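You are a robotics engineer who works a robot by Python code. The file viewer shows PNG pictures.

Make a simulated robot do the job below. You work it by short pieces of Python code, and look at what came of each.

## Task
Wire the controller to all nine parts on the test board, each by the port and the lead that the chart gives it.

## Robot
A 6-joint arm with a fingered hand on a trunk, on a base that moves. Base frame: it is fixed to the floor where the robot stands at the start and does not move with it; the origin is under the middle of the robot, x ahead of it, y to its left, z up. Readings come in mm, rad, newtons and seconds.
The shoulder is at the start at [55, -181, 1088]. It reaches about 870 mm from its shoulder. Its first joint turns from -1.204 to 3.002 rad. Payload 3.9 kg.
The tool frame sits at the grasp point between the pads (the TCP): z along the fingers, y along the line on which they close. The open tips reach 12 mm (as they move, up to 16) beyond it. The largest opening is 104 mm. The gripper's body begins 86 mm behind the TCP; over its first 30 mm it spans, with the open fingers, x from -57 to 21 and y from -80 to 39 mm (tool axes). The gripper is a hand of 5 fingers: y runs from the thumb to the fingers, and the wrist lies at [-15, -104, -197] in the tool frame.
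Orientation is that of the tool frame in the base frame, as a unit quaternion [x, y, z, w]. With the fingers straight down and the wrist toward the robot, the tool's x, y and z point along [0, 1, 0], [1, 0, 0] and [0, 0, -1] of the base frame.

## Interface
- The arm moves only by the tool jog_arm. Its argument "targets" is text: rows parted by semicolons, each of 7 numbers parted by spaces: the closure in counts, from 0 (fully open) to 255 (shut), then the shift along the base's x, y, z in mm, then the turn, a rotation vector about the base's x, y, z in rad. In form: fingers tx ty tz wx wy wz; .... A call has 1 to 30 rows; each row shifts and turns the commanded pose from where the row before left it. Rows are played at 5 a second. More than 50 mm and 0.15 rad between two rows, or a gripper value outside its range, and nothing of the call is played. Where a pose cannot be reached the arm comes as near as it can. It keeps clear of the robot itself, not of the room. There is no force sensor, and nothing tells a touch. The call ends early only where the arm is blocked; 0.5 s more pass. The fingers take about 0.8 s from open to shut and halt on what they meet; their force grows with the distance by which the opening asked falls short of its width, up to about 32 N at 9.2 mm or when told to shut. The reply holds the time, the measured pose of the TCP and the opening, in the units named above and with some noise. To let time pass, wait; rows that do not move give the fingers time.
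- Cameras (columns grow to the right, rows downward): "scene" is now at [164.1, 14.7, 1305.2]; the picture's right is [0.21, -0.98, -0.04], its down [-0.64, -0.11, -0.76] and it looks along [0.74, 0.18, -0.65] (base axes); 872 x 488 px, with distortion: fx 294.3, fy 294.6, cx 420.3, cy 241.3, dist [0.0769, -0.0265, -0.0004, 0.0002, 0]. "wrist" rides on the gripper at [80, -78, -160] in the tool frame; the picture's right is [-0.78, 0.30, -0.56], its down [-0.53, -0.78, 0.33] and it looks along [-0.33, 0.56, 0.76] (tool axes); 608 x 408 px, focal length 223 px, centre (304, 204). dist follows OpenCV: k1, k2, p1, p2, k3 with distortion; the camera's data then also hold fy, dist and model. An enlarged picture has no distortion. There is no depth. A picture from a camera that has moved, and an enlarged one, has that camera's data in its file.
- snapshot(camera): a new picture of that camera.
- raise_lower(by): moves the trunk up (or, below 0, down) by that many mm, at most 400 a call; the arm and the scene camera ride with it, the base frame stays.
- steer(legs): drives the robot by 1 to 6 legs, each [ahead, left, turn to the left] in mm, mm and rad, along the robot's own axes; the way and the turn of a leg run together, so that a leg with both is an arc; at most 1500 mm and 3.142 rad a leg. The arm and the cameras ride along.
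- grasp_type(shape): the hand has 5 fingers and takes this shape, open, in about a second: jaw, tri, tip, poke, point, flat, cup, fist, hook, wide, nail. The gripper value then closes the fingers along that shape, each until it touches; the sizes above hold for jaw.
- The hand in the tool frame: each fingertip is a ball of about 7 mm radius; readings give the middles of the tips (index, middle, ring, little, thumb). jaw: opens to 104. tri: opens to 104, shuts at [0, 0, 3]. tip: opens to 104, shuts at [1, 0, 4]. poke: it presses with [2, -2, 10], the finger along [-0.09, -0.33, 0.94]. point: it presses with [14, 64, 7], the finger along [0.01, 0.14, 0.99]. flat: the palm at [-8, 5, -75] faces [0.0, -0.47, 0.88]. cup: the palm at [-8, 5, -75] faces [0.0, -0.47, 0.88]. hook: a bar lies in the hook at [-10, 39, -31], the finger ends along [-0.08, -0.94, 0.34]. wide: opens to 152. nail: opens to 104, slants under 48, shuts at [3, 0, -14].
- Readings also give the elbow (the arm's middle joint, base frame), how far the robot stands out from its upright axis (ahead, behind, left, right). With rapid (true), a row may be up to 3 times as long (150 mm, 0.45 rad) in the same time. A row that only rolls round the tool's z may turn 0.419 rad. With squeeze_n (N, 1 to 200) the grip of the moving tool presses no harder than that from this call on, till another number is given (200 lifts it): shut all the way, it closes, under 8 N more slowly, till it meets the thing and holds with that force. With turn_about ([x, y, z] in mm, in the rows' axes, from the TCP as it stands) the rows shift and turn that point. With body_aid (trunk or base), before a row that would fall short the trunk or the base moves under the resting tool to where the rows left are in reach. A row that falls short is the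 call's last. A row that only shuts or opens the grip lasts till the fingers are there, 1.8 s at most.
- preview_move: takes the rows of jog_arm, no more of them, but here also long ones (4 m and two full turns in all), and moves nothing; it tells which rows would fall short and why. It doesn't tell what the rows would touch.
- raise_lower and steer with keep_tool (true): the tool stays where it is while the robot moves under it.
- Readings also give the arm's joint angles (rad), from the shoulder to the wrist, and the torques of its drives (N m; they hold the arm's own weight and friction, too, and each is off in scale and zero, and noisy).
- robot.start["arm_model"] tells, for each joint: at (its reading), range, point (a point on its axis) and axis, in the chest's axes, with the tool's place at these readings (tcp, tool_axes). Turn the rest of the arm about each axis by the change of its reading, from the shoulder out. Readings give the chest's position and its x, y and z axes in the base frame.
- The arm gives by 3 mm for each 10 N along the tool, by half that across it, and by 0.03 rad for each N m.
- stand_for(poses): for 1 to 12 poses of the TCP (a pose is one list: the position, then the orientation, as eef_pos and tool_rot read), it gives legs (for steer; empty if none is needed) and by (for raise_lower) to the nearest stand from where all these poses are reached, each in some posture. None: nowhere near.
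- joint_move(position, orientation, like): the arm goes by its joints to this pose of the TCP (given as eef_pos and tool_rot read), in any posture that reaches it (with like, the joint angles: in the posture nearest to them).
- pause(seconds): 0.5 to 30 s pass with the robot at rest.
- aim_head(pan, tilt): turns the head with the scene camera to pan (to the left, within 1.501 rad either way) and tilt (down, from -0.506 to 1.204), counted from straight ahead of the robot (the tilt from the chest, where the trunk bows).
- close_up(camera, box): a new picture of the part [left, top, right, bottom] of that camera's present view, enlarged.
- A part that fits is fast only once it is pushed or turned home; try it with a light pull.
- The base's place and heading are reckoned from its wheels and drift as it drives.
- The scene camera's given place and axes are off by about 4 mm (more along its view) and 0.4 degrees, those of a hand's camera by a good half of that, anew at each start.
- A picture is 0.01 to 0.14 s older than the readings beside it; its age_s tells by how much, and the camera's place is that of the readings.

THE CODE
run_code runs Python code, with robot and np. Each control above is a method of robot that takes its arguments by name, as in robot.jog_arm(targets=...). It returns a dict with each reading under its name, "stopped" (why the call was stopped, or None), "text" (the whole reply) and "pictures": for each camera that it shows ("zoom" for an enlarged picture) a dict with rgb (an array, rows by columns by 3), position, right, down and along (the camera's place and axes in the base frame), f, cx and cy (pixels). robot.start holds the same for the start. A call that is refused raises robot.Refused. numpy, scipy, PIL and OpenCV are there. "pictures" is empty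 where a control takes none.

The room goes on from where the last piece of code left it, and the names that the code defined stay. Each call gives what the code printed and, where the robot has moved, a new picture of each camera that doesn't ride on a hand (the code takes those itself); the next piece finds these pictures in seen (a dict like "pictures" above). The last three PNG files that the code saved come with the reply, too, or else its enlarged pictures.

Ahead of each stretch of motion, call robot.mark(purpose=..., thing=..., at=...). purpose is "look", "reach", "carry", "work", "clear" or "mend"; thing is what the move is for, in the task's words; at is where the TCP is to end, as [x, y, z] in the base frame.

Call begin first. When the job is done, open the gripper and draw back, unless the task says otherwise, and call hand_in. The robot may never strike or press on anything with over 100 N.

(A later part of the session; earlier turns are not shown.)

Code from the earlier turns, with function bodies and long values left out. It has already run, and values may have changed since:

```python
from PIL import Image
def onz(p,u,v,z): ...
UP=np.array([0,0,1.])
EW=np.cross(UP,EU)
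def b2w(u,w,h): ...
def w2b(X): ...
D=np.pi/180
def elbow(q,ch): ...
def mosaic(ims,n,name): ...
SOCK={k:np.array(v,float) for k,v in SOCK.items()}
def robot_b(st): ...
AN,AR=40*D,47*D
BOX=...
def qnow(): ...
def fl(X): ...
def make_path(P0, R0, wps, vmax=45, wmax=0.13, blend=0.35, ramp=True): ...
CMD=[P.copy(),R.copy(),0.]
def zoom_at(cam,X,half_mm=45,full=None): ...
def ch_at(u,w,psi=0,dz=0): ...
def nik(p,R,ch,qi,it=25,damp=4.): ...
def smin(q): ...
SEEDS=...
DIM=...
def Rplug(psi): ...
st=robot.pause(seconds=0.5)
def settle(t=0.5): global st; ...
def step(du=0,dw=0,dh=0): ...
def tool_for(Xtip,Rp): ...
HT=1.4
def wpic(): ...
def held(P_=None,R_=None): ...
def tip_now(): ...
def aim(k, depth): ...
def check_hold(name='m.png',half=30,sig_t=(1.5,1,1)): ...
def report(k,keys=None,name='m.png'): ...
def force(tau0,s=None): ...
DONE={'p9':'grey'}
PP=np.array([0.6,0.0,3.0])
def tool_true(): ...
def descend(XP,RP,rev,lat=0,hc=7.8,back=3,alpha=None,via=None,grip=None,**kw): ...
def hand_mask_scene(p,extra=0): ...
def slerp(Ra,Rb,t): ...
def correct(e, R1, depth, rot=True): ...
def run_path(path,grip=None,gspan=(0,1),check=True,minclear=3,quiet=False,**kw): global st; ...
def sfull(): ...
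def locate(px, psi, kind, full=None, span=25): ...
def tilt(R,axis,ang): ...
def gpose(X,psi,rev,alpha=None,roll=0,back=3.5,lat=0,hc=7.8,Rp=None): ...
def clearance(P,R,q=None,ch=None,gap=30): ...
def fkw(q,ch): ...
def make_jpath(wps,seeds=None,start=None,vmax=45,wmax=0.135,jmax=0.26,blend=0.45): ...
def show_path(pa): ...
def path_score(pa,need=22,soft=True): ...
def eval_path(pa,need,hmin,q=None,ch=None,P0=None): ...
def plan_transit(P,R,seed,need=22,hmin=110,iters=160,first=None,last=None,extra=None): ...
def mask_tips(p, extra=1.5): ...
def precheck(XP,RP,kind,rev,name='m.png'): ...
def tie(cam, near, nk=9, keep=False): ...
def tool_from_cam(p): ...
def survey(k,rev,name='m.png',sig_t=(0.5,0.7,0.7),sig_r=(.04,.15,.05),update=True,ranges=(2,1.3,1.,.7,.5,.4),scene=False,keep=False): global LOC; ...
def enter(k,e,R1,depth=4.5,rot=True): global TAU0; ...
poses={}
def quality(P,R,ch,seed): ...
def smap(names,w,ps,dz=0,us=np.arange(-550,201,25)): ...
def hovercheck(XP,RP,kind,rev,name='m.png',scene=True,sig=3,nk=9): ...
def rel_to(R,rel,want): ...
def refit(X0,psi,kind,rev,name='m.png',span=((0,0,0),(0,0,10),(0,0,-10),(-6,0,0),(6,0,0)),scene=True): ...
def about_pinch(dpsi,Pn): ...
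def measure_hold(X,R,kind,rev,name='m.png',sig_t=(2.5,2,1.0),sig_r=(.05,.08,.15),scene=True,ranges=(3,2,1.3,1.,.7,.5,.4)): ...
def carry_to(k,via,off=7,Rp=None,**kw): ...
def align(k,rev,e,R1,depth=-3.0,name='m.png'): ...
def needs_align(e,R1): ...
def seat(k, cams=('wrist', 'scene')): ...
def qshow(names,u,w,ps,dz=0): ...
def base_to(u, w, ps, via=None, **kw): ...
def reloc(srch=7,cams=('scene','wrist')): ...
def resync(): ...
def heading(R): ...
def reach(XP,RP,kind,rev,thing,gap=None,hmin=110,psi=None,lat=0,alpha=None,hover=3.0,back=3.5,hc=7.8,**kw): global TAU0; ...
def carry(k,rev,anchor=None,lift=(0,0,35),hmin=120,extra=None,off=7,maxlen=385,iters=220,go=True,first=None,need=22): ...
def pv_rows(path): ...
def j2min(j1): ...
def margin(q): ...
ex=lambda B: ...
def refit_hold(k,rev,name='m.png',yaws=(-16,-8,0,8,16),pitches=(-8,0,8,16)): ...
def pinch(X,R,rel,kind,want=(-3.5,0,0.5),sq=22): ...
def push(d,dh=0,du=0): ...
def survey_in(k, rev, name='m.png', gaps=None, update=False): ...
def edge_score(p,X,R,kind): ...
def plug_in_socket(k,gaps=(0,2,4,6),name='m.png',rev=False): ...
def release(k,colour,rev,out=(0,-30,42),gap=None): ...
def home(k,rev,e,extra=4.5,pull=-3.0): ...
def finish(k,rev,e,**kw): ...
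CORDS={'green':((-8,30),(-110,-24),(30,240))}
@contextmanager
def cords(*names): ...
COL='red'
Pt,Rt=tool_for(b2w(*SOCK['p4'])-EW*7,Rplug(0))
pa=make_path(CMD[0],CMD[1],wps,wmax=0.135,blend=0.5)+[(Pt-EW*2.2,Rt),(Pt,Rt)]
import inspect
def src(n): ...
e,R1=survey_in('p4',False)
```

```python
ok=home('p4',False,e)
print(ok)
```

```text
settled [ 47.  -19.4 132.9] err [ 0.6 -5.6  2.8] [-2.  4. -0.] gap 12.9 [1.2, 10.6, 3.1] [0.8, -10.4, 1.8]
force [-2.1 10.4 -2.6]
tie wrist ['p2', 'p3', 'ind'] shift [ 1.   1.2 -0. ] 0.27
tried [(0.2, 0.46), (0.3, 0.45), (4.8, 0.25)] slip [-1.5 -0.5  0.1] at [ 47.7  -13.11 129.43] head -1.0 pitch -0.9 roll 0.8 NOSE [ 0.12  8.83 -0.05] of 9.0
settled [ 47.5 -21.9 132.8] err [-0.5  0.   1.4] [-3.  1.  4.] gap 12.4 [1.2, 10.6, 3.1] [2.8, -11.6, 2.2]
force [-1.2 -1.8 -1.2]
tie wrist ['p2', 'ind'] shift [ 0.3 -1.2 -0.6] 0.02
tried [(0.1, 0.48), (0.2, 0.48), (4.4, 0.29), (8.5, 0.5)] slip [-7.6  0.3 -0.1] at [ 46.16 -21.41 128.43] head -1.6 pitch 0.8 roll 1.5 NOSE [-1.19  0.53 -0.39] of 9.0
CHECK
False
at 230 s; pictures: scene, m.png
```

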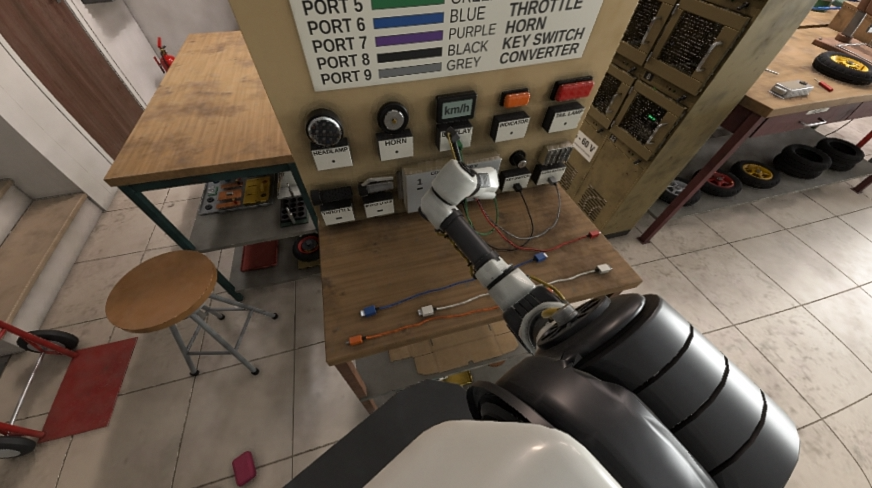

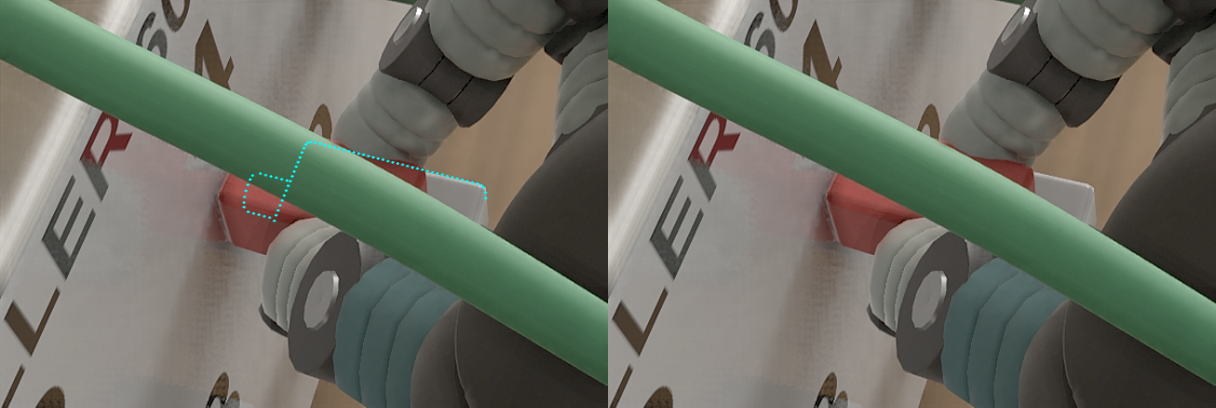

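```python
e2,_=survey_in('p4',False,gaps=[0,1.5],name=None)
if e2[1]>8:
    release('p4','red',False,out=(4,-45,30))
    ims=seat('p4'); mosaic(ims+[wpic()['rgb']],3,'m.png')
```

```text
tie wrist ['p2', 'ind'] shift [ 0.3 -1.2 -0.5] 0.02
tried [(0.1, 0.47), (0.1, 0.47)] slip [ 0.8 -0.3 -0. ] at [ 46.93 -13.09 128.61] head -2.7 pitch -1.4 roll 0.4 NOSE [ 0.01  8.83 -1.08] of 9.0
settled [ 51.5 -66.8 162.6] err [-0.5  0.1  1.2] [-4.  3.  3.] gap 26.5 [0.4, 20.1, 3.6] [0.3, -21.2, 2.9]
tie wrist ['p6', 'p2', 'p7', 'p3', 'ind', 'tail'] shift [ 1.1 -0.5 -0.5] 0.16
tie scene ['head', 'brake', 'horn', 'p1', 'p6', 'p2', 'ind', 'tail'] shift [0.3 0.3 0.2] 0.32
SEAT p4 gap 0.17 at [ 47.77 -13.12 129.03] head -0.5 pitch 0.3 roll 0.3 [0.8] [110]
at 233 s; pictures: scene, m.png
```

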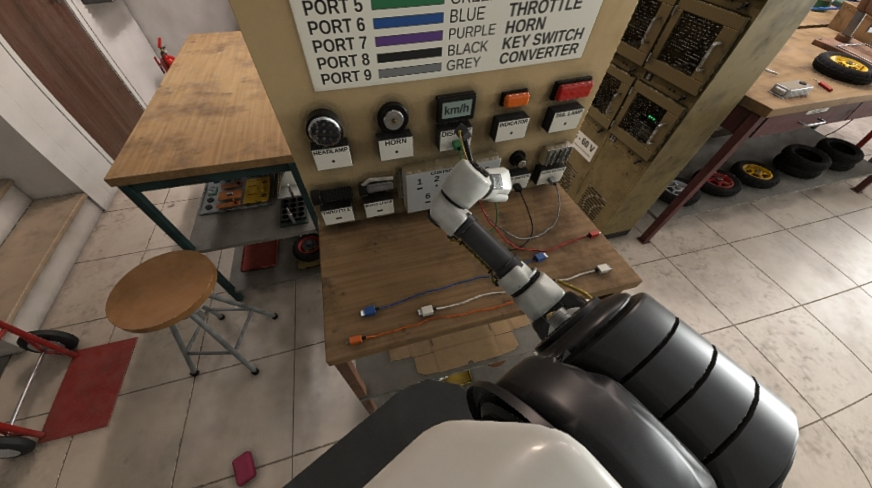

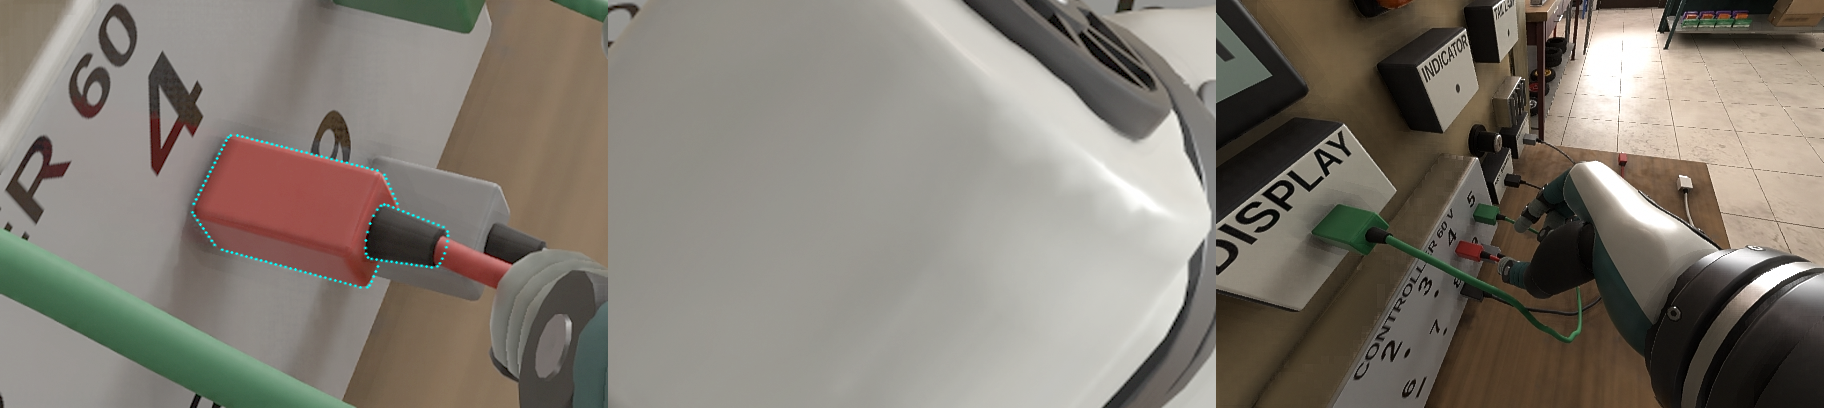

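```python
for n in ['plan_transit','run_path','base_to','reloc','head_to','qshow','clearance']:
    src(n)
print(BOX); print(CORDS)
full=sfull()
XB,RB,im1=locate((368,311),95,'f',full)
XW,RW,im2=locate((426,310),90,'f',full)
mosaic([im1,im2],2,'m.png')
```

```text
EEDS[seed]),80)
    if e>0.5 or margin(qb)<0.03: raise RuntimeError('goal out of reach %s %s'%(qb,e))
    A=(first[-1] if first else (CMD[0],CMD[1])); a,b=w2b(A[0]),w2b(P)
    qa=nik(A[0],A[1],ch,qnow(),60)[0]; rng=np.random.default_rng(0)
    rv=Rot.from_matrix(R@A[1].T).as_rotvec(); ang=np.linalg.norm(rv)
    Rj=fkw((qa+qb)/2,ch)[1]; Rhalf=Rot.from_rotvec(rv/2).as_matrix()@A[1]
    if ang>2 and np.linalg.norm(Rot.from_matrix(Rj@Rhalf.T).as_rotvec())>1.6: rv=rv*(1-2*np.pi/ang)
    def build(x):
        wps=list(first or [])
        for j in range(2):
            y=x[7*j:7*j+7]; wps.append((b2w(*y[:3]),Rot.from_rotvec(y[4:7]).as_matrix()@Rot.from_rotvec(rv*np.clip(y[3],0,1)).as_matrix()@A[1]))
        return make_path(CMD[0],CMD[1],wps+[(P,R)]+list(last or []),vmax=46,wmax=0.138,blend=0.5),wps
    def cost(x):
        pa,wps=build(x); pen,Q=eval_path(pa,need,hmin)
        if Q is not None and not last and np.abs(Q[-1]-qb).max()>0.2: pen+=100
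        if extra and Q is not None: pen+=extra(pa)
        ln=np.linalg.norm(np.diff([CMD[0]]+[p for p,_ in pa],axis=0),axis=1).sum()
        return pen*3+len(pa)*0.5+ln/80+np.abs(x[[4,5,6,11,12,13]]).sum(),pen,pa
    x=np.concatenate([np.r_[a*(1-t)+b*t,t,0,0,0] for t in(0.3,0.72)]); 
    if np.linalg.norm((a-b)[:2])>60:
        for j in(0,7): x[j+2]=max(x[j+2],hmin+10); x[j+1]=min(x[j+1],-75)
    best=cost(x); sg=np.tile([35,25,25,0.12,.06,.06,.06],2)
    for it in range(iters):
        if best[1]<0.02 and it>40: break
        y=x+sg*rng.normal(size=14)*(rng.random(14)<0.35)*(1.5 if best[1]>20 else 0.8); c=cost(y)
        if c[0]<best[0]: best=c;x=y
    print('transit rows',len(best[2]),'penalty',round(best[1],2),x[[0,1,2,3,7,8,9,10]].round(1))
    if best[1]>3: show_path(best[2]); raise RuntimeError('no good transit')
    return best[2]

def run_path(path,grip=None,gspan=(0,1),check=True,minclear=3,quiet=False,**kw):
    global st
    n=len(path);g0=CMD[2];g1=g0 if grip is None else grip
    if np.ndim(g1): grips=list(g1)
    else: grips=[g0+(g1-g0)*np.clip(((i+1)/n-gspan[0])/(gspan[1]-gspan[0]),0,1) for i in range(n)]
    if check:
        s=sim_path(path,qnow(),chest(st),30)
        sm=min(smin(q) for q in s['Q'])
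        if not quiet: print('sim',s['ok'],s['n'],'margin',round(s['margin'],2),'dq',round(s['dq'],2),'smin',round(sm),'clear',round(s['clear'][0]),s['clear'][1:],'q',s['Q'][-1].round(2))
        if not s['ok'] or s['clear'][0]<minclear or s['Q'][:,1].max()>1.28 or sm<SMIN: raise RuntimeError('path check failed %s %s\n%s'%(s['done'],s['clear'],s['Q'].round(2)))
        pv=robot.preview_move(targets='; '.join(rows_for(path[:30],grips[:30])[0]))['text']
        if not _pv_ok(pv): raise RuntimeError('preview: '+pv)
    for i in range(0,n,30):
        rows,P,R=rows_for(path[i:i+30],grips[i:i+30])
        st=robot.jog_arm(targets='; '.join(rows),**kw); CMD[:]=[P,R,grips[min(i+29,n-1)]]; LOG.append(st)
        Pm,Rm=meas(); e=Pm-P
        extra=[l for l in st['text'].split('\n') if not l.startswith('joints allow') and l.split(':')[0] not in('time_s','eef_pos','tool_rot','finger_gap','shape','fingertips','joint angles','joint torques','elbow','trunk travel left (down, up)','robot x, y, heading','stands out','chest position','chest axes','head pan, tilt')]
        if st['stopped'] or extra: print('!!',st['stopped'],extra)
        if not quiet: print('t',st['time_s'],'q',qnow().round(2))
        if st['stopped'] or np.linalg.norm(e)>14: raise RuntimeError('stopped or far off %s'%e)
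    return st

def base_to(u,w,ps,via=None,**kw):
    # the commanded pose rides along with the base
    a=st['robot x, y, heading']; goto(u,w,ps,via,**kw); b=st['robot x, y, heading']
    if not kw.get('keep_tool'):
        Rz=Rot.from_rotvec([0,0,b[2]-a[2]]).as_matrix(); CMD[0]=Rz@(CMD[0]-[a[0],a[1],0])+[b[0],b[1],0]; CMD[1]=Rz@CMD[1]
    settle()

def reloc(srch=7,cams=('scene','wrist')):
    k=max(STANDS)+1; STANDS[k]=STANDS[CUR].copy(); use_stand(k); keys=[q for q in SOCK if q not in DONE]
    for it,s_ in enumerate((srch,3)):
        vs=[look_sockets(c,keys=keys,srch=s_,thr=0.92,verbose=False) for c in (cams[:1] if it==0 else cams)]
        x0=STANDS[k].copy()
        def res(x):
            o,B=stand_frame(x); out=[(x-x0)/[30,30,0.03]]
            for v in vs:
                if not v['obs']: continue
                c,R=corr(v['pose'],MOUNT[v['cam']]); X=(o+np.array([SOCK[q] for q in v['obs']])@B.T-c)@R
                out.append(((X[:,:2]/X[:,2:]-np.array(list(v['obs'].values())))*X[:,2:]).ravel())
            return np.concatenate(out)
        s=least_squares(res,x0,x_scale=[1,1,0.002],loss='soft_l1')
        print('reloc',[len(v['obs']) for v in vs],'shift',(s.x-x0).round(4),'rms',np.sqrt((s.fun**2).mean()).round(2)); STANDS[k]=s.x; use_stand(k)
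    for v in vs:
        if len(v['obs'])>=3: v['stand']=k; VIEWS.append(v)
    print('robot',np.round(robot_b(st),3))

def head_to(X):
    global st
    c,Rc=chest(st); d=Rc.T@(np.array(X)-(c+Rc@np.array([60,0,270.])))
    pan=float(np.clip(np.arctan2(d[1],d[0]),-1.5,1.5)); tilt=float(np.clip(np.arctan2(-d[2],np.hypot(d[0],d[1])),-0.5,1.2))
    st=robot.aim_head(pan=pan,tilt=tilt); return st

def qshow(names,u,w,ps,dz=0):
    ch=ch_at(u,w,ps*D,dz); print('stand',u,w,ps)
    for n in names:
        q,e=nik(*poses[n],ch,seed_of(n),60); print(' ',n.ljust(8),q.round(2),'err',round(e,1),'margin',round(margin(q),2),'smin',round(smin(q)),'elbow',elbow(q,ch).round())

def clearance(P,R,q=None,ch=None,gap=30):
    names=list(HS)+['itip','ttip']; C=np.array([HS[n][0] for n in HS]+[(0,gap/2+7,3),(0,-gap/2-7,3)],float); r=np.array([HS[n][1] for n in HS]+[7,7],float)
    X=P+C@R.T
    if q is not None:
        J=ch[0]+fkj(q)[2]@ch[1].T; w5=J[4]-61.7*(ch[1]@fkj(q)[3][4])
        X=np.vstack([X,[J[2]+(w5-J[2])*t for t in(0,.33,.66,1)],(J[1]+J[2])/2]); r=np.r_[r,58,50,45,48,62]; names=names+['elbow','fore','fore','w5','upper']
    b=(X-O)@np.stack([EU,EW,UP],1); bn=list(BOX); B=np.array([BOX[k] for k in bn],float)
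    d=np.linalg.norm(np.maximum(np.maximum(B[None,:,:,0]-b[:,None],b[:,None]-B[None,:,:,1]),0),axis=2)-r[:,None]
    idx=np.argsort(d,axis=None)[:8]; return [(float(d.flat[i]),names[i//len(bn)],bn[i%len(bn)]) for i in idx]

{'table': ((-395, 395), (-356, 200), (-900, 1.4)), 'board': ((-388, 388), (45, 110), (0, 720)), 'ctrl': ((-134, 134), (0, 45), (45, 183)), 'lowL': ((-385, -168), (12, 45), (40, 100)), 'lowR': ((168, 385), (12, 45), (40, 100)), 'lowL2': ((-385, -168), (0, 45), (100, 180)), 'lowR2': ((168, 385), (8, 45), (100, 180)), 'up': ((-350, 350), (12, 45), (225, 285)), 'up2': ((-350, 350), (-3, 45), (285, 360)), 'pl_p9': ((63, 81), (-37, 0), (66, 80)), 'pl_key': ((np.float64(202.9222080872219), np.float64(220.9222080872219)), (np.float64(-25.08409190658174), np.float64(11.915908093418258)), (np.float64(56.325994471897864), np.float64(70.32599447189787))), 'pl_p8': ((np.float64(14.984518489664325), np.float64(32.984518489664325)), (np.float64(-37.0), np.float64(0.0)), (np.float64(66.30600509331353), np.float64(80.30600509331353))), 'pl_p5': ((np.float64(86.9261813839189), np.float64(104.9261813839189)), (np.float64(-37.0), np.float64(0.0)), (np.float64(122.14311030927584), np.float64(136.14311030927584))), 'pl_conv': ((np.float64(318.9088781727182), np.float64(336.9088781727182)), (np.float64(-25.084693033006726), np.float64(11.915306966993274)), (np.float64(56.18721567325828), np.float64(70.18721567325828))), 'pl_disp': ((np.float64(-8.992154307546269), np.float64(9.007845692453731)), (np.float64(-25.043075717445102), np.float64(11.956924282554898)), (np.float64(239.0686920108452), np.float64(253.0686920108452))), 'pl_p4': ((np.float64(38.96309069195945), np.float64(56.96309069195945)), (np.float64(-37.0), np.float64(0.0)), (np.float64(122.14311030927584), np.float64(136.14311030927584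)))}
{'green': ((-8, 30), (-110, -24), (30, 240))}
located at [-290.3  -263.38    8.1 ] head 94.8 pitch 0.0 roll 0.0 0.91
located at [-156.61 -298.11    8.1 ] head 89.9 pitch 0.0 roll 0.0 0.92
at 233 s; pictures: m.png
```

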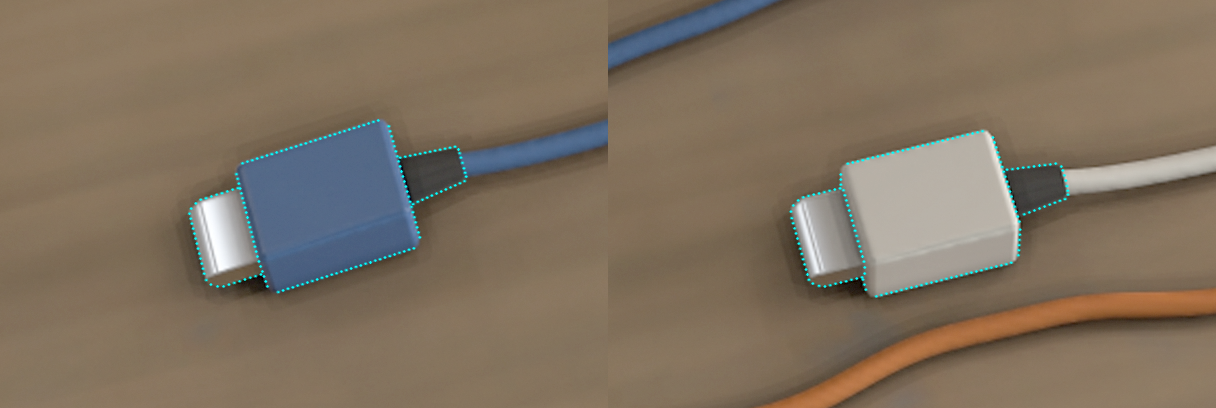

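```python
XBR,RBR,im1=locate((541,257),-85,'f',full)
z=zoom_at('scene',b2w(200,-190,5),190,full)
mosaic([im1,z['rgb']],2,'m.png')
```

```text
located at [ 181.79 -223.75    8.1 ] head -82.7 pitch -0.0 roll -0.0 0.74
at 233 s; pictures: m.png
```

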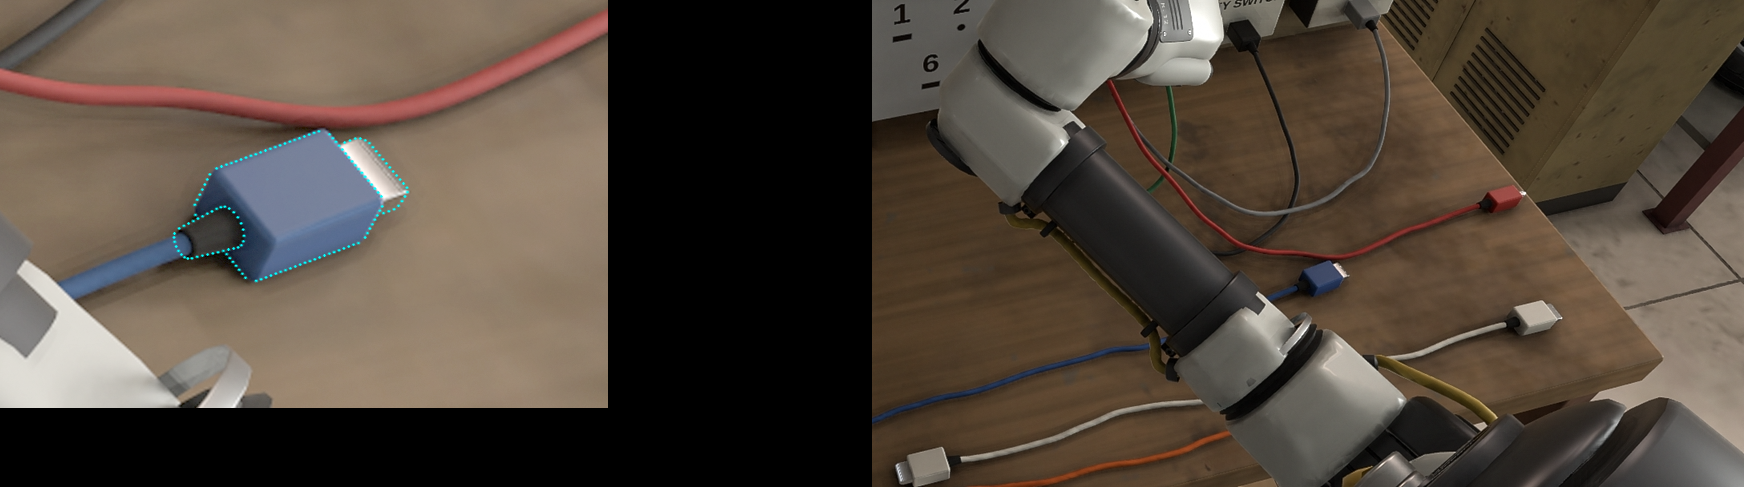

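```python
S0=zoom_at('scene',XBR,60,full)
im=S0['rgb'].astype(int); m=(im[...,0]>im[...,1]*1.55)&(im[...,0]>110)
ys,xs=np.nonzero(m)
pts=[]
for x in range(20,im.shape[1],40):
    s=xs==x
    if s.sum()>3:
        X=onz(S0,x,ys[s].mean(),879+HT+2.2); pts.append((RBR.T@(X-XBR))[:2].round(1))
print(np.array(pts).T); print(DIM['f'], PP, st['fingertips'])
Image.fromarray(S0['rgb']).save('m.png')
```

```text
[[-48.2 -45.4 -41.1 -37.2 -30.7 -22.7 -14.1  -4.5   4.8  13.1  21.9  31.3  42.4  54.8  68.6  82.6  96.5 109.2 122.  135.4 149.2]
 [100.4  85.   72.3  59.4  50.6  44.1  38.6  34.5  30.   24.3  19.1  14.9  12.9  12.6  13.8  15.3  16.4  15.8  15.4  15.5  16. ]]
{'L': 26, 'W': 18.55, 'H': 13.3, 'nl': 9.1, 'nw': 14.1, 'nh': 4.6, 'b0': 4.05, 'b1': 2.93, 'cl': 1.9, 'ch': 0.9} [0.6 0.  3. ] [[0.4, 20.1, 3.6], [-9.4, -2.8, -47.6], [-24.3, -6.8, -55.2], [-36.2, -8.5, -62.1], [0.3, -21.2, 2.9]]
at 233 s; pictures: m.png
```

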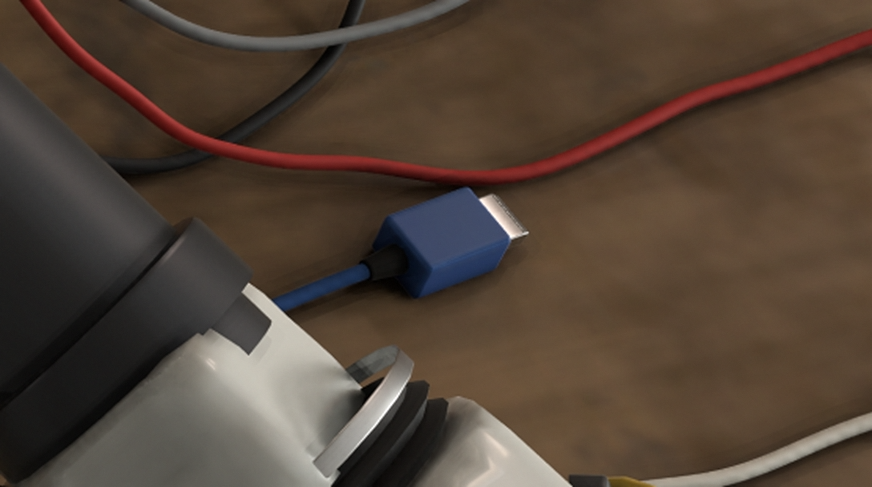

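```python
COL='blue'
X,R,rel=reach(XBR,RBR,'f',True,'blue lead, right plug',gap=DIM['f']['W']+11,hmin=110,hover=2,first=[(step(15,-45,15),CMD[1])],iters=250)
```

```text
Traceback (most recent call last):
  File "code130", line 2, in <module>
    X,R,rel=reach(XBR,RBR,'f',True,'blue lead, right plug',gap=DIM['f']['W']+11,hmin=110,hover=2,first=[(step(15,-45,15),CMD[1])],iters=250)
            ~~~~~^^^^^^^^^^^^^^^^^^^^^^^^^^^^^^^^^^^^^^^^^^^^^^^^^^^^^^^^^^^^^^^^^^^^^^^^^^^^^^^^^^^^^^^^^^^^^^^^^^^^^^^^^^^^^^^^^^^^^^^^^^^
  File "code86", line 11, in reach
    pa=plan_transit(Pg+UP*42,Rg,'Rp' if rev else 'Np',hmin=hmin,last=[(Pg+UP*(hover+9),Rg)],**kw)
  File "code62", line 17, in plan_transit
    if e>0.5 or margin(qb)<0.03: raise RuntimeError('goal out of reach %s %s'%(qb,e))
                                 ^^^^^^^^^^^^^^^^^^^^^^^^^^^^^^^^^^^^^^^^^^^^^^^^^^^^
RuntimeError: goal out of reach [-0.953  1.244  1.956 -0.289 -1.141  1.172] 31.88025579208724
at 233 s; pictures: none, as the robot has not moved
```

```python
print(robot_b(st), st['trunk travel left (down, up)'], st['chest position'])
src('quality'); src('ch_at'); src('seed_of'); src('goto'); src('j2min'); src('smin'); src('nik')
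poses['blueR*']=gpose(XBR,heading(RBR),True,Rp=RBR)
P_,R_=poses['blueR*']; poses['blueRup*']=(P_+UP*42,R_)
qshow(['blueR*','blueRup*','p6*','blueL','thr','whiteL','brake','p1*'],-280,-671,22)
```

```text
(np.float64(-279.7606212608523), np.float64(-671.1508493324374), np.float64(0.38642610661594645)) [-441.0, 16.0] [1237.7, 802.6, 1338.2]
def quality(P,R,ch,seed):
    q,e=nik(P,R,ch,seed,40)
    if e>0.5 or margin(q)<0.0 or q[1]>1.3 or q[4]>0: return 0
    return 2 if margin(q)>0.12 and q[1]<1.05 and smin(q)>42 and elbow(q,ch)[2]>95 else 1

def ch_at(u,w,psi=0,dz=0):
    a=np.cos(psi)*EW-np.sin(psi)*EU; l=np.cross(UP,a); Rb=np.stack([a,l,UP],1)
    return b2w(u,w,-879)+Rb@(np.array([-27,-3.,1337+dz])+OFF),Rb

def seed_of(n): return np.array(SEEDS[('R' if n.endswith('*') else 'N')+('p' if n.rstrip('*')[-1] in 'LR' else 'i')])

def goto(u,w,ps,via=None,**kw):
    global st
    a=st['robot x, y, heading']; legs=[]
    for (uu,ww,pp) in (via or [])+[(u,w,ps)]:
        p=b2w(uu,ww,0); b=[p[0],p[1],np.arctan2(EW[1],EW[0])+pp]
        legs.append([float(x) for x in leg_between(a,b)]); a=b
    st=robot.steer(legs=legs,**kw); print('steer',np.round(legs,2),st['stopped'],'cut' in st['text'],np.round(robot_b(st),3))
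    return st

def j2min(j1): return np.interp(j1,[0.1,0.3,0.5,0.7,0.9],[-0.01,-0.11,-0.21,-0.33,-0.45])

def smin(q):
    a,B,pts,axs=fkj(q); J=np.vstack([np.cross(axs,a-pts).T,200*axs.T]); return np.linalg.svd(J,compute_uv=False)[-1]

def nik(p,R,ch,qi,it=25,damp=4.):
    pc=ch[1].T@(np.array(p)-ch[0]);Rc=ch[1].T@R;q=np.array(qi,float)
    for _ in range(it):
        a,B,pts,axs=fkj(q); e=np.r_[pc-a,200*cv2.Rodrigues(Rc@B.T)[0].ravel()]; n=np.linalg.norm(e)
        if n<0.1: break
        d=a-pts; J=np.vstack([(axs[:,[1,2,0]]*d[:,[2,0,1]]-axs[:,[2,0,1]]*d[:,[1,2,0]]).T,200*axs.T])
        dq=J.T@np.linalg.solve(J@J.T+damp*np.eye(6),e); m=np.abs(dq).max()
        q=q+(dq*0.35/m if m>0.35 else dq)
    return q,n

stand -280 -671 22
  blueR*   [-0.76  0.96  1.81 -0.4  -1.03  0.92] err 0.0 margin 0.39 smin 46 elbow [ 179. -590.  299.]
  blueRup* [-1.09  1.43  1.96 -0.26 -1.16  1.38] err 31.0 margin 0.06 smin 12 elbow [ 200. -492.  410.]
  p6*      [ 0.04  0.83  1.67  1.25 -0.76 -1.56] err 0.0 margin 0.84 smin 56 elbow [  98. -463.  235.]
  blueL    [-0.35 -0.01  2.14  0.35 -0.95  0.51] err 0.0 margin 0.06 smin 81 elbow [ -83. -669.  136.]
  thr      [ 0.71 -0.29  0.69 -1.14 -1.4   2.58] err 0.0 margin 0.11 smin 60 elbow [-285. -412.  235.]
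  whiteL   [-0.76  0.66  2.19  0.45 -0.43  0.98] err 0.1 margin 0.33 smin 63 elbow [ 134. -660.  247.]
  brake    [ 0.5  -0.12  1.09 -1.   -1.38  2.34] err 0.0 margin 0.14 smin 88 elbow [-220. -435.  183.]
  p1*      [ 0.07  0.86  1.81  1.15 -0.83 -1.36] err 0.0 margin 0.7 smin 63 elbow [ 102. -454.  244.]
at 233 s; pictures: none, as the robot has not moved
```

```python
COL='blue'
def ex_green(pa):
    B=np.array([w2b(p) for p,_ in pa]); m=(B[:,0]>-70)&(B[:,0]<40)
    return float(0.1*np.maximum(B[m,1]+165,0).sum())
X,R,rel=reach(XB,RB,'f',False,'blue lead, left plug',gap=DIM['f']['W']+14,hmin=100,hover=2,first=[(step(0,-95,5),CMD[1])],extra=ex_green,iters=300)
```

```text
transit rows 17 penalty 0.0 [ -76.2 -181.3  132.4    0.3 -166.4 -197.6  110.     0.7]
sim True 19 margin 0.1 dq 0.25 smin 39 clear 5 ('ring', 'table') q [-0.32  0.03  2.13  0.4  -0.97  0.49]
t 237.6 q [-0.33  0.05  2.13  0.41 -0.95  0.49]
settled [-283.4 -264.6   14.9] err [ 1.1 -1.7  1.8] [-6. -3. -0.] gap 27.9 [0.0, 22.4, 5.0] [0.1, -23.8, 2.4]
tie wrist ['thr', 'brake'] shift [ 1.4 -0.6 -0.4] 0.14
tie scene ['thr', 'head', 'brake', 'horn', 'p1', 'p6', 'p2', 'p7', 'p3', 'ind', 'tail'] shift [0.1 0.3 0.2] 0.22
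at [-290.01 -262.91    8.56] head 95.0 pitch 0.1 roll 0.0 [0.77, 0.89] tips [[-2.8, -23.0, 1.6], [-4.2, 23.2, 3.5]] pinch [-3.6 -0.6  3.4] true-cmd [0.3 1.1 0.8]
at 238 s; pictures: scene, m.png
```

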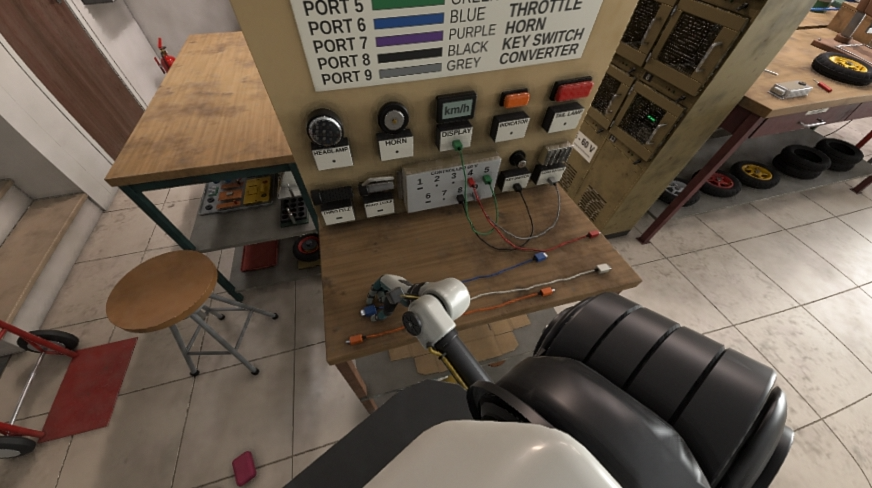

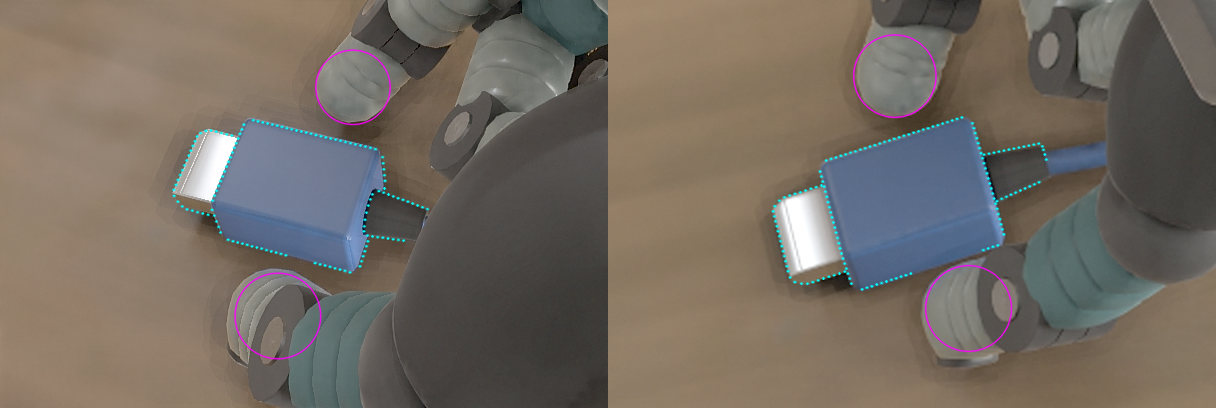

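```python
pinch(X,R,rel,'f',want=(-4,0,-0.5),sq=24)
X1,R1=measure_hold(X,R,'f',False,sig_t=(2.5,2,0.5),sig_r=(.03,.012,.15))
```

```text
settled [-284.  -263.6   10.7] err [-0.1 -0.2  1.5] [-7. -5. -0.] gap 18.1 [0.6, 11.7, 3.4] [2.0, -14.9, 2.3]
tie wrist ['thr', 'brake'] shift [ 1.5 -1.  -0.7] 0.26
tie scene ['thr', 'head', 'brake', 'horn', 'p1', 'p6', 'p2', 'p7', 'p3', 'ind', 'tail'] shift [0.1 0.5 0.1] 0.18
hold at [-290.14 -264.62    8.38] head 95.6 pitch -0.1 roll 0.9 [0.87, 0.91] [105, 106] pinch on plug [-3.4 -1.4  0. ]
at 240 s; pictures: scene, m.png
```

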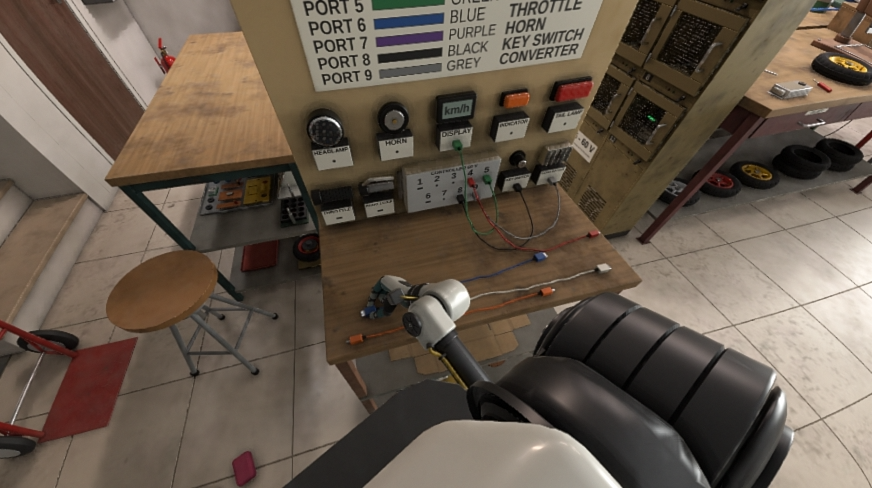

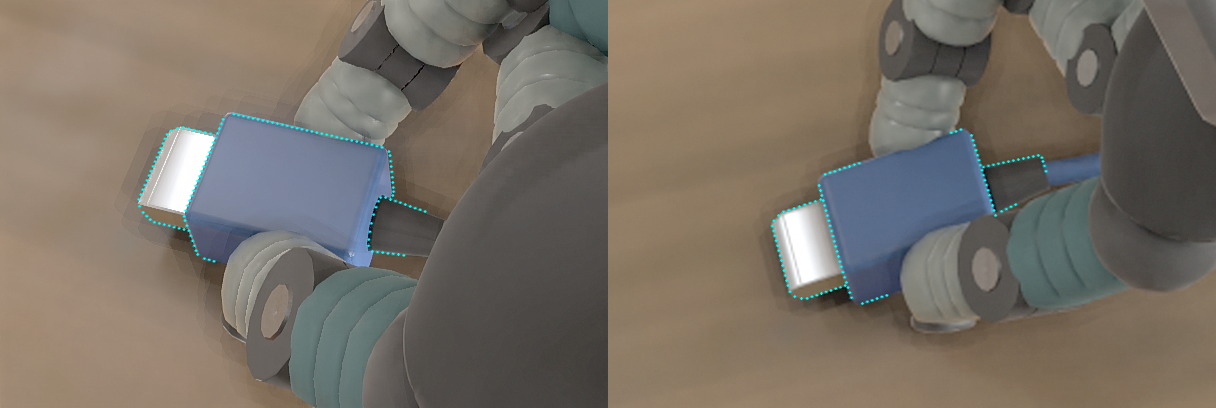

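```python
pa=carry('thr',False,hmin=55,lift=(0,5,35))
e,R1=survey('thr',False,scene=False)
```

```text
Traceback (most recent call last):
  File "code134", line 1, in <module>
    pa=carry('thr',False,hmin=55,lift=(0,5,35))
  File "code88", line 8, in carry
    pa=plan_transit(Pt-EW*30,Rt,'Ri' if rev else 'Ni',hmin=hmin,first=first or [(step(*lift),CMD[1])],last=[(Pt-EW*7,Rt)],extra=ex,iters=iters,need=need)
  File "code62", line 17, in plan_transit
    if e>0.5 or margin(qb)<0.03: raise RuntimeError('goal out of reach %s %s'%(qb,e))
                                 ^^^^^^^^^^^^^^^^^^^^^^^^^^^^^^^^^^^^^^^^^^^^^^^^^^^^
RuntimeError: goal out of reach [ 0.582 -0.343  0.861 -1.22  -1.451  2.539] 0.0129984076168367
at 240 s; pictures: none, as the robot has not moved
```

```python
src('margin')
Pt,Rt=tool_for(b2w(*SOCK['thr']),Rplug(0))
test={'thr-37':((Pt-EW*37,Rt),'Ni'),'thr':((Pt+EW*9,Rt),'Ni'),'now':((CMD[0],CMD[1]),'Np'),'nowup':((CMD[0]+UP*40,CMD[1]),'Np')}
Pb,Rb_=tool_for(b2w(*SOCK['brake']),Rplug(0)); test['brake-37']=((Pb-EW*37,Rb_),'Ni'); test['brake']=((Pb+EW*9,Rb_),'Ni')
Pg,Rg=gpose(XW,heading(RW),False,Rp=RW); test['whiteL']=((Pg,Rg),'Np'); test['whiteLup']=((Pg+UP*42,Rg),'Np')
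for nm,(u,w,h) in {'blueR':(35,-225,-95),'whiteR':(140,-270,-95)}.items():
    Pg,Rg=gpose(b2w(u,w,8),h*D,True); test[nm]=((Pg,Rg),'Rp'); test[nm+'up']=((Pg+UP*42,Rg),'Rp')
for k in('p6','p1'):
    P_,R_=poses[k+'*']; test[k]=((P_,R_),'Ri'); test[k+'-37']=((P_-EW*37,R_),'Ri')
def stand_eval(test,u,w,ps,dz=0,verbose=False):
    ch=ch_at(u,w,ps*D,dz); out={}
    for n,((P_,R_),sd) in test.items():
        q,e_=nik(P_,R_,ch,np.array(SEEDS[sd]),50)
        m=min(margin(q),(1.2-q[1]),(smin(q)-32)/100,(elbow(q,ch)[2]-80)/200,-q[4]) if e_<0.5 else -1
        out[n]=round(float(m),2)
    if verbose: print(out)
    return out
res=[]
for u in(-360,-320,-280,-240):
  for w in(-671,-700):
    for ps in(14,22,30,38,46):
      for dz in(0,):
        o=stand_eval(test,u,w,ps,dz); k=min(o,key=o.get); res.append((o[k],u,w,ps,dz,k))
res.sort(reverse=True); print(*res[:12],sep='\n'); stand_eval(test,-280,-671,22,0,True)
```

```text
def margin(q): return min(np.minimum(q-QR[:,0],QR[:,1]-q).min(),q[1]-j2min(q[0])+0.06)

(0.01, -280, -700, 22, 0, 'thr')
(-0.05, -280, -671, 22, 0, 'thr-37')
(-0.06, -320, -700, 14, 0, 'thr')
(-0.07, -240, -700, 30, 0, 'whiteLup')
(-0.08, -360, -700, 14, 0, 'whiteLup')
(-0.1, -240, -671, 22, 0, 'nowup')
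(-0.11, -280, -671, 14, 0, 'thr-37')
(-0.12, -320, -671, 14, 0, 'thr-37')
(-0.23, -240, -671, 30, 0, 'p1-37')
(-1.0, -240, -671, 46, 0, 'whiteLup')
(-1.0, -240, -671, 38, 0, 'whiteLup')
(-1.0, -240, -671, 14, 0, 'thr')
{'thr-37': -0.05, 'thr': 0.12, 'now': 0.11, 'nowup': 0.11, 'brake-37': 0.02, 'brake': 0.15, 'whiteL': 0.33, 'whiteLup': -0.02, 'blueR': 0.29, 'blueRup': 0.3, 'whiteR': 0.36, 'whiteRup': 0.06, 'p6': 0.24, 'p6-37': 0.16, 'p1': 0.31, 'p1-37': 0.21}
at 240 s; pictures: none, as the robot has not moved
```

```python
from scipy.optimize import minimize
def best_stand(test,x0,verbose=True,cap=0.2,wmax=-665):
    def f(x):
        o=stand_eval(test,x[0],min(x[1],wmax),x[2],min(x[3],0)); v=np.array(list(o.values()))
        return -np.minimum(v,cap).min()-0.02*np.minimum(v,cap).mean()+1e-4*(abs(x[0]-x0[0])+abs(x[1]-x0[1])+4*abs(x[2]-x0[2])+abs(x[3]-x0[3]))*0.3
    rng=np.random.default_rng(1); x=np.array(x0,float); b=f(x)
    for i in range(260):
        y=x+rng.normal(size=4)*[20,15,4,20]*(1.5 if i<100 else 0.6); y[1]=min(y[1],wmax); y[3]=min(y[3],0); c=f(y)
        if c<b: b=c;x=y
    if verbose: print(x.round()); stand_eval(test,*x,True)
    return x
x=best_stand(test,[-280,-671,22,0])
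t2={k:v for k,v in test.items() if k in('thr-37','thr','now','nowup','blueR','blueRup','p6','p6-37')}
x=best_stand(t2,[-280,-671,22,0])
```

```text
[-308. -704.   19.    0.]
{'thr-37': 0.04, 'thr': 0.03, 'now': 0.21, 'nowup': 0.23, 'brake-37': 0.11, 'brake': 0.24, 'whiteL': 0.25, 'whiteLup': 0.07, 'blueR': 0.29, 'blueRup': 0.31, 'whiteR': 0.44, 'whiteRup': 0.19, 'p6': 0.33, 'p6-37': 0.28, 'p1': 0.4, 'p1-37': 0.33}
[-379. -738.   22.  -11.]
{'thr-37': 0.2, 'thr': 0.21, 'now': 0.36, 'nowup': 0.38, 'blueR': 0.45, 'blueRup': 0.41, 'p6': 0.22, 'p6-37': 0.22}
at 240 s; pictures: none, as the robot has not moved
```

```python
stand_eval(test,-379,-738,22,0,True)
x=best_stand(test,[-360,-730,20,0])
x=best_stand(test,[-380,-750,16,0])
```

```text
{'thr-37': 0.2, 'thr': 0.18, 'now': 0.35, 'nowup': 0.37, 'brake-37': 0.32, 'brake': 0.43, 'whiteL': -0.22, 'whiteLup': -1.0, 'blueR': 0.49, 'blueRup': 0.44, 'whiteR': 0.21, 'whiteRup': -1.0, 'p6': 0.2, 'p6-37': 0.23, 'p1': 0.28, 'p1-37': 0.14}
[-385. -711.   10.    0.]
{'thr-37': 0.02, 'thr': 0.06, 'now': 0.29, 'nowup': 0.31, 'brake-37': 0.13, 'brake': 0.27, 'whiteL': 0.11, 'whiteLup': 0.04, 'blueR': 0.32, 'blueRup': 0.34, 'whiteR': 0.53, 'whiteRup': 0.36, 'p6': 0.25, 'p6-37': 0.35, 'p1': 0.39, 'p1-37': 0.44}
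[-419. -729.    5.  -49.]
{'thr-37': 0.04, 'thr': 0.05, 'now': 0.07, 'nowup': 0.1, 'brake-37': 0.18, 'brake': 0.27, 'whiteL': 0.18, 'whiteLup': 0.03, 'blueR': 0.11, 'blueRup': 0.13, 'whiteR': 0.34, 'whiteRup': 0.39, 'p6': 0.03, 'p6-37': 0.29, 'p1': 0.26, 'p1-37': 0.42}
at 240 s; pictures: none, as the robot has not moved
```

```python
for al in (32,36,46,52):
    t3=dict(test)
    Pg,Rg=gpose(XW,heading(RW),False,alpha=al*D if AN<2 else al,Rp=RW); t3['whiteL']=((Pg,Rg),'Np'); t3['whiteLup']=((Pg+UP*36,Rg),'Np')
    Pg,Rg=gpose(b2w(*SOCK['brake'])-EW*13,0,False,alpha=al*D if AN<2 else al); Pg[2]=879+63+3
    t3['brake']=((Pg,Rg),'Ni'); t3['brake-37']=((Pg-EW*45,Rg),'Ni')
    print(al); best_stand(t3,[-335,-720,20,0])
```

```text
32
[-381. -719.   13.   -0.]
{'thr-37': 0.06, 'thr': 0.06, 'now': 0.32, 'nowup': 0.35, 'brake-37': 0.23, 'brake': 0.33, 'whiteL': 0.24, 'whiteLup': 0.07, 'blueR': 0.34, 'blueRup': 0.36, 'whiteR': 0.48, 'whiteRup': 0.28, 'p6': 0.24, 'p6-37': 0.33, 'p1': 0.38, 'p1-37': 0.41}
36
[-355. -715.   15.   -5.]
{'thr-37': 0.05, 'thr': 0.06, 'now': 0.27, 'nowup': 0.28, 'brake-37': 0.18, 'brake': 0.31, 'whiteL': 0.22, 'whiteLup': 0.05, 'blueR': 0.3, 'blueRup': 0.32, 'whiteR': 0.46, 'whiteRup': 0.22, 'p6': 0.32, 'p6-37': 0.34, 'p1': 0.42, 'p1-37': 0.4}
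46
[-336. -714.   14.  -23.]
{'thr-37': 0.03, 'thr': 0.01, 'now': 0.14, 'nowup': 0.14, 'brake-37': 0.08, 'brake': 0.21, 'whiteL': 0.09, 'whiteLup': 0.03, 'blueR': 0.17, 'blueRup': 0.19, 'whiteR': 0.45, 'whiteRup': 0.23, 'p6': 0.38, 'p6-37': 0.39, 'p1': 0.48, 'p1-37': 0.45}
52
[-422. -715.    6.  -20.]
{'thr-37': 0.01, 'thr': 0.11, 'now': 0.22, 'nowup': 0.24, 'brake-37': 0.1, 'brake': 0.23, 'whiteL': 0.1, 'whiteLup': 0.01, 'blueR': 0.24, 'blueRup': 0.26, 'whiteR': 0.48, 'whiteRup': 0.42, 'p6': 0.07, 'p6-37': 0.3, 'p1': 0.3, 'p1-37': 0.42}
at 240 s; pictures: none, as the robot has not moved
```

```python
full=sfull()
import inspect
print(full.keys() if isinstance(full,dict) else type(full))
for nm,px,z in [('floor thing',(245,467),5),('floor thing',(256,455),5),('floor thing',(255,478),5),('stool foot',(255,372),0),('stool foot',(193,375),0),('stool foot',(275,315),0),('table foot',(372,410),0)]:
    X=onz(full,px[0],px[1],z); b=w2b(X); print(nm,b.round(), 'dist now',np.hypot(b[0]+280,b[1]+671).round(),'dist new',np.hypot(b[0]+365,b[1]+732).round())
print(st['stands out'])
z=zoom_at('scene',onz(full,245,467,5),200,full); Image.fromarray(z['rgb']).save('m.png')
```

```text
dict_keys(['position', 'right', 'down', 'along', 'f', 'cx', 'cy', 'fy', 'dist', 'model', 'age_s', 'rgb', 'raw', 'cam'])
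floor thing [-925. -346. -874.] dist now 722.0 dist new 680.0
floor thing [-886. -317. -874.] dist now 702.0 dist new 666.0
floor thing [-882. -393. -874.] dist now 663.0 dist new 619.0
stool foot [-925.   28. -879.] dist now 951.0 dist new 944.0
stool foot [-1205.    94.  -879.] dist now 1201.0 dist new 1179.0
stool foot [-850.  313. -879.] dist now 1137.0 dist new 1152.0
table foot [-402. -286. -879.] dist now 404.0 dist new 448.0
[418.0, 319.0, 284.0, 298.0]
at 240 s; pictures: m.png
```

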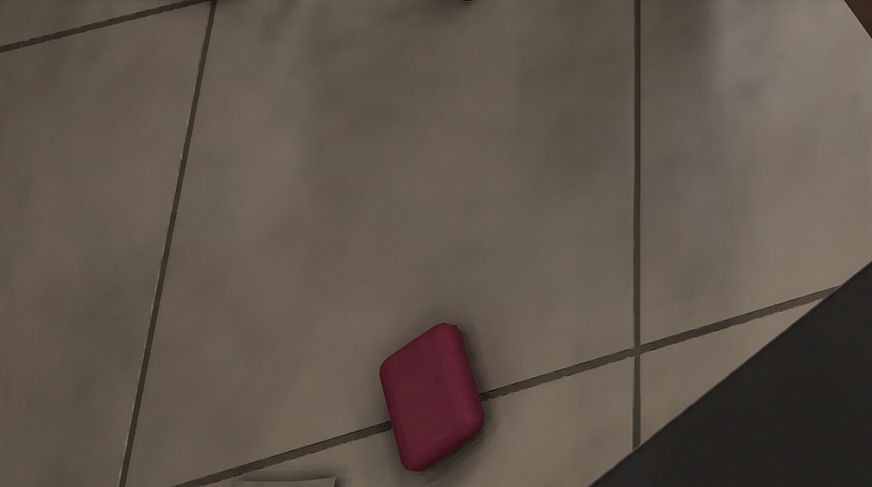

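```python
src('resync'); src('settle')
robot.mark(purpose='carry',thing='blue plug to the throttle',at=fl(Pt))
run_path(make_path(CMD[0],CMD[1],[(step(0,8,35),CMD[1])],vmax=20),quiet=True)
base_to(-365,-732,21.5*D,keep_tool=True)
resync(); reloc(7); print(qnow().round(2))
```

```text
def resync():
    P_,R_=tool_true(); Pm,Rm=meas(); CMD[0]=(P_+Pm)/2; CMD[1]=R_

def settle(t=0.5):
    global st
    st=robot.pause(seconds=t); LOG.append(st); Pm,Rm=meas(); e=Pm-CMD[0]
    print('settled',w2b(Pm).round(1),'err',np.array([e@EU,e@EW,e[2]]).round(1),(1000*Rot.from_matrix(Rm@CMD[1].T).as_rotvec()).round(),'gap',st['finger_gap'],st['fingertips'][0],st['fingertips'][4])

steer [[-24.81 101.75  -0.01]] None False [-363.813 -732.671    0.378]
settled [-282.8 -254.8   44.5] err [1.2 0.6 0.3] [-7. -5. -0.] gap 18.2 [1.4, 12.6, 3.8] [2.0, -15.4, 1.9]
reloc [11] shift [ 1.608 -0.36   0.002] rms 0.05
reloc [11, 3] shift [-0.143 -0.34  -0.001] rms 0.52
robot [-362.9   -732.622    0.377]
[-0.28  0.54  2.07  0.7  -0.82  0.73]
at 245 s; pictures: scene, 1472_zoom.png, 1473_zoom.png, 1474_zoom.png
```

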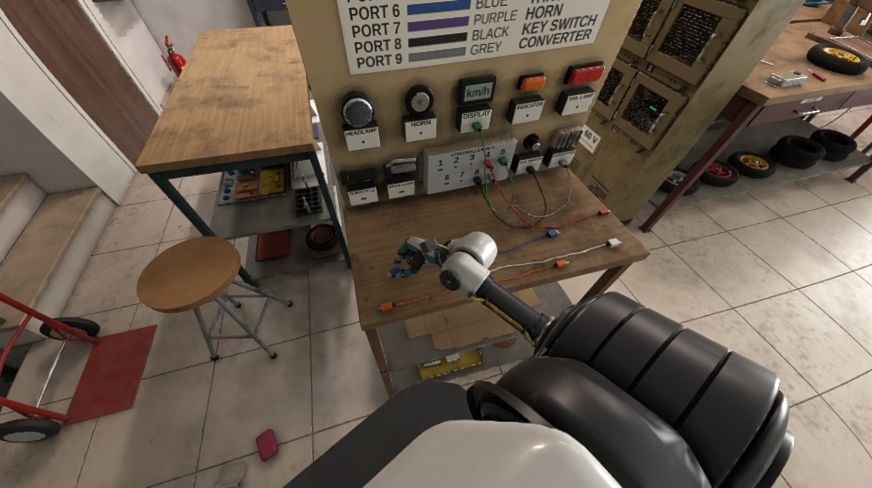

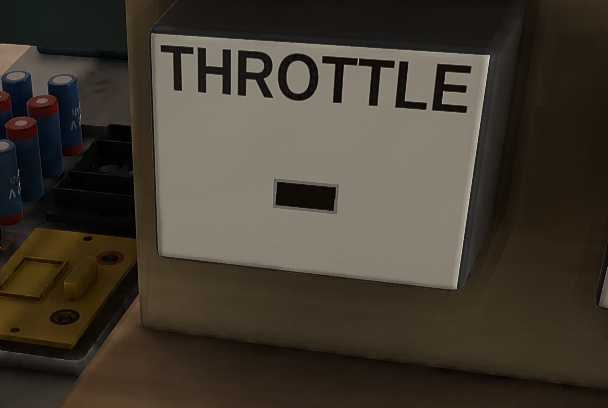

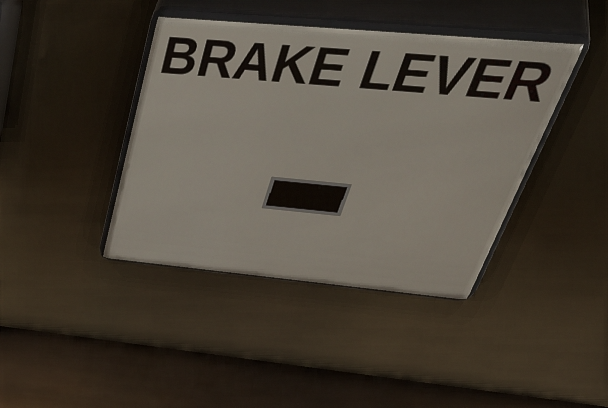

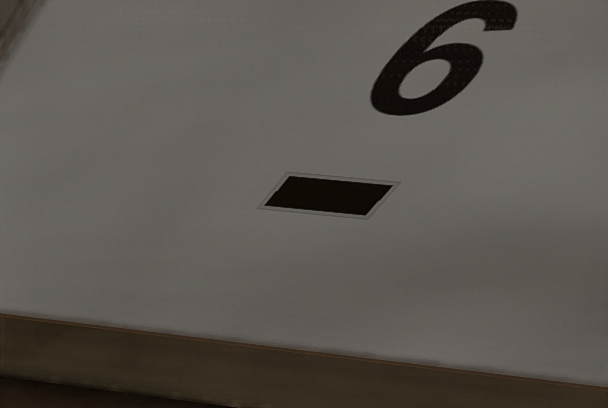

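```python
pa=carry('thr',False,hmin=50,first=[(step(-3,20,12),CMD[1])])
e,R1=survey('thr',False,scene=False)
```

```text
transit rows 15 penalty 0.0 [-293.1 -170.6   60.     0.3 -289.1 -105.7   69.8    0.7]
[[-285. -289. -292. -291. -293. -304. -322. -327. -327.]
 [-239. -204. -170. -140. -112.  -85.  -59.  -30.  -23.]
 [  54.   59.   61.   65.   68.   68.   66.   65.   65.]]
sim True 17 margin 0.07 dq 0.21 smin 56 clear 26 ('ttip', 'lowL') q [ 0.76 -0.13  0.62 -1.05 -1.3   2.54]
t 249.8 q [ 0.74 -0.13  0.66 -1.05 -1.31  2.52]
settled [-325.5  -24.2   66.8] err [ 1.1 -1.3  1.7] [-0. -0. -1.] gap 18.2 [1.4, 12.6, 3.8] [2.0, -15.4, 1.9]
tie wrist ['thr', 'brake', 'p1', 'p6', 'p7'] shift [0.2 0.6 0. ] 0.12
slip [ 0.6  0.7 -0.1] [  1.1 -14.1  -1.3] [0.8] [103] | at [-329.07  -16.91   63.15] head -1.7 pitch 13.9 roll 1.4
NOSE [-0.5  -7.38  5.28]
at 250 s; pictures: scene, m.png
```

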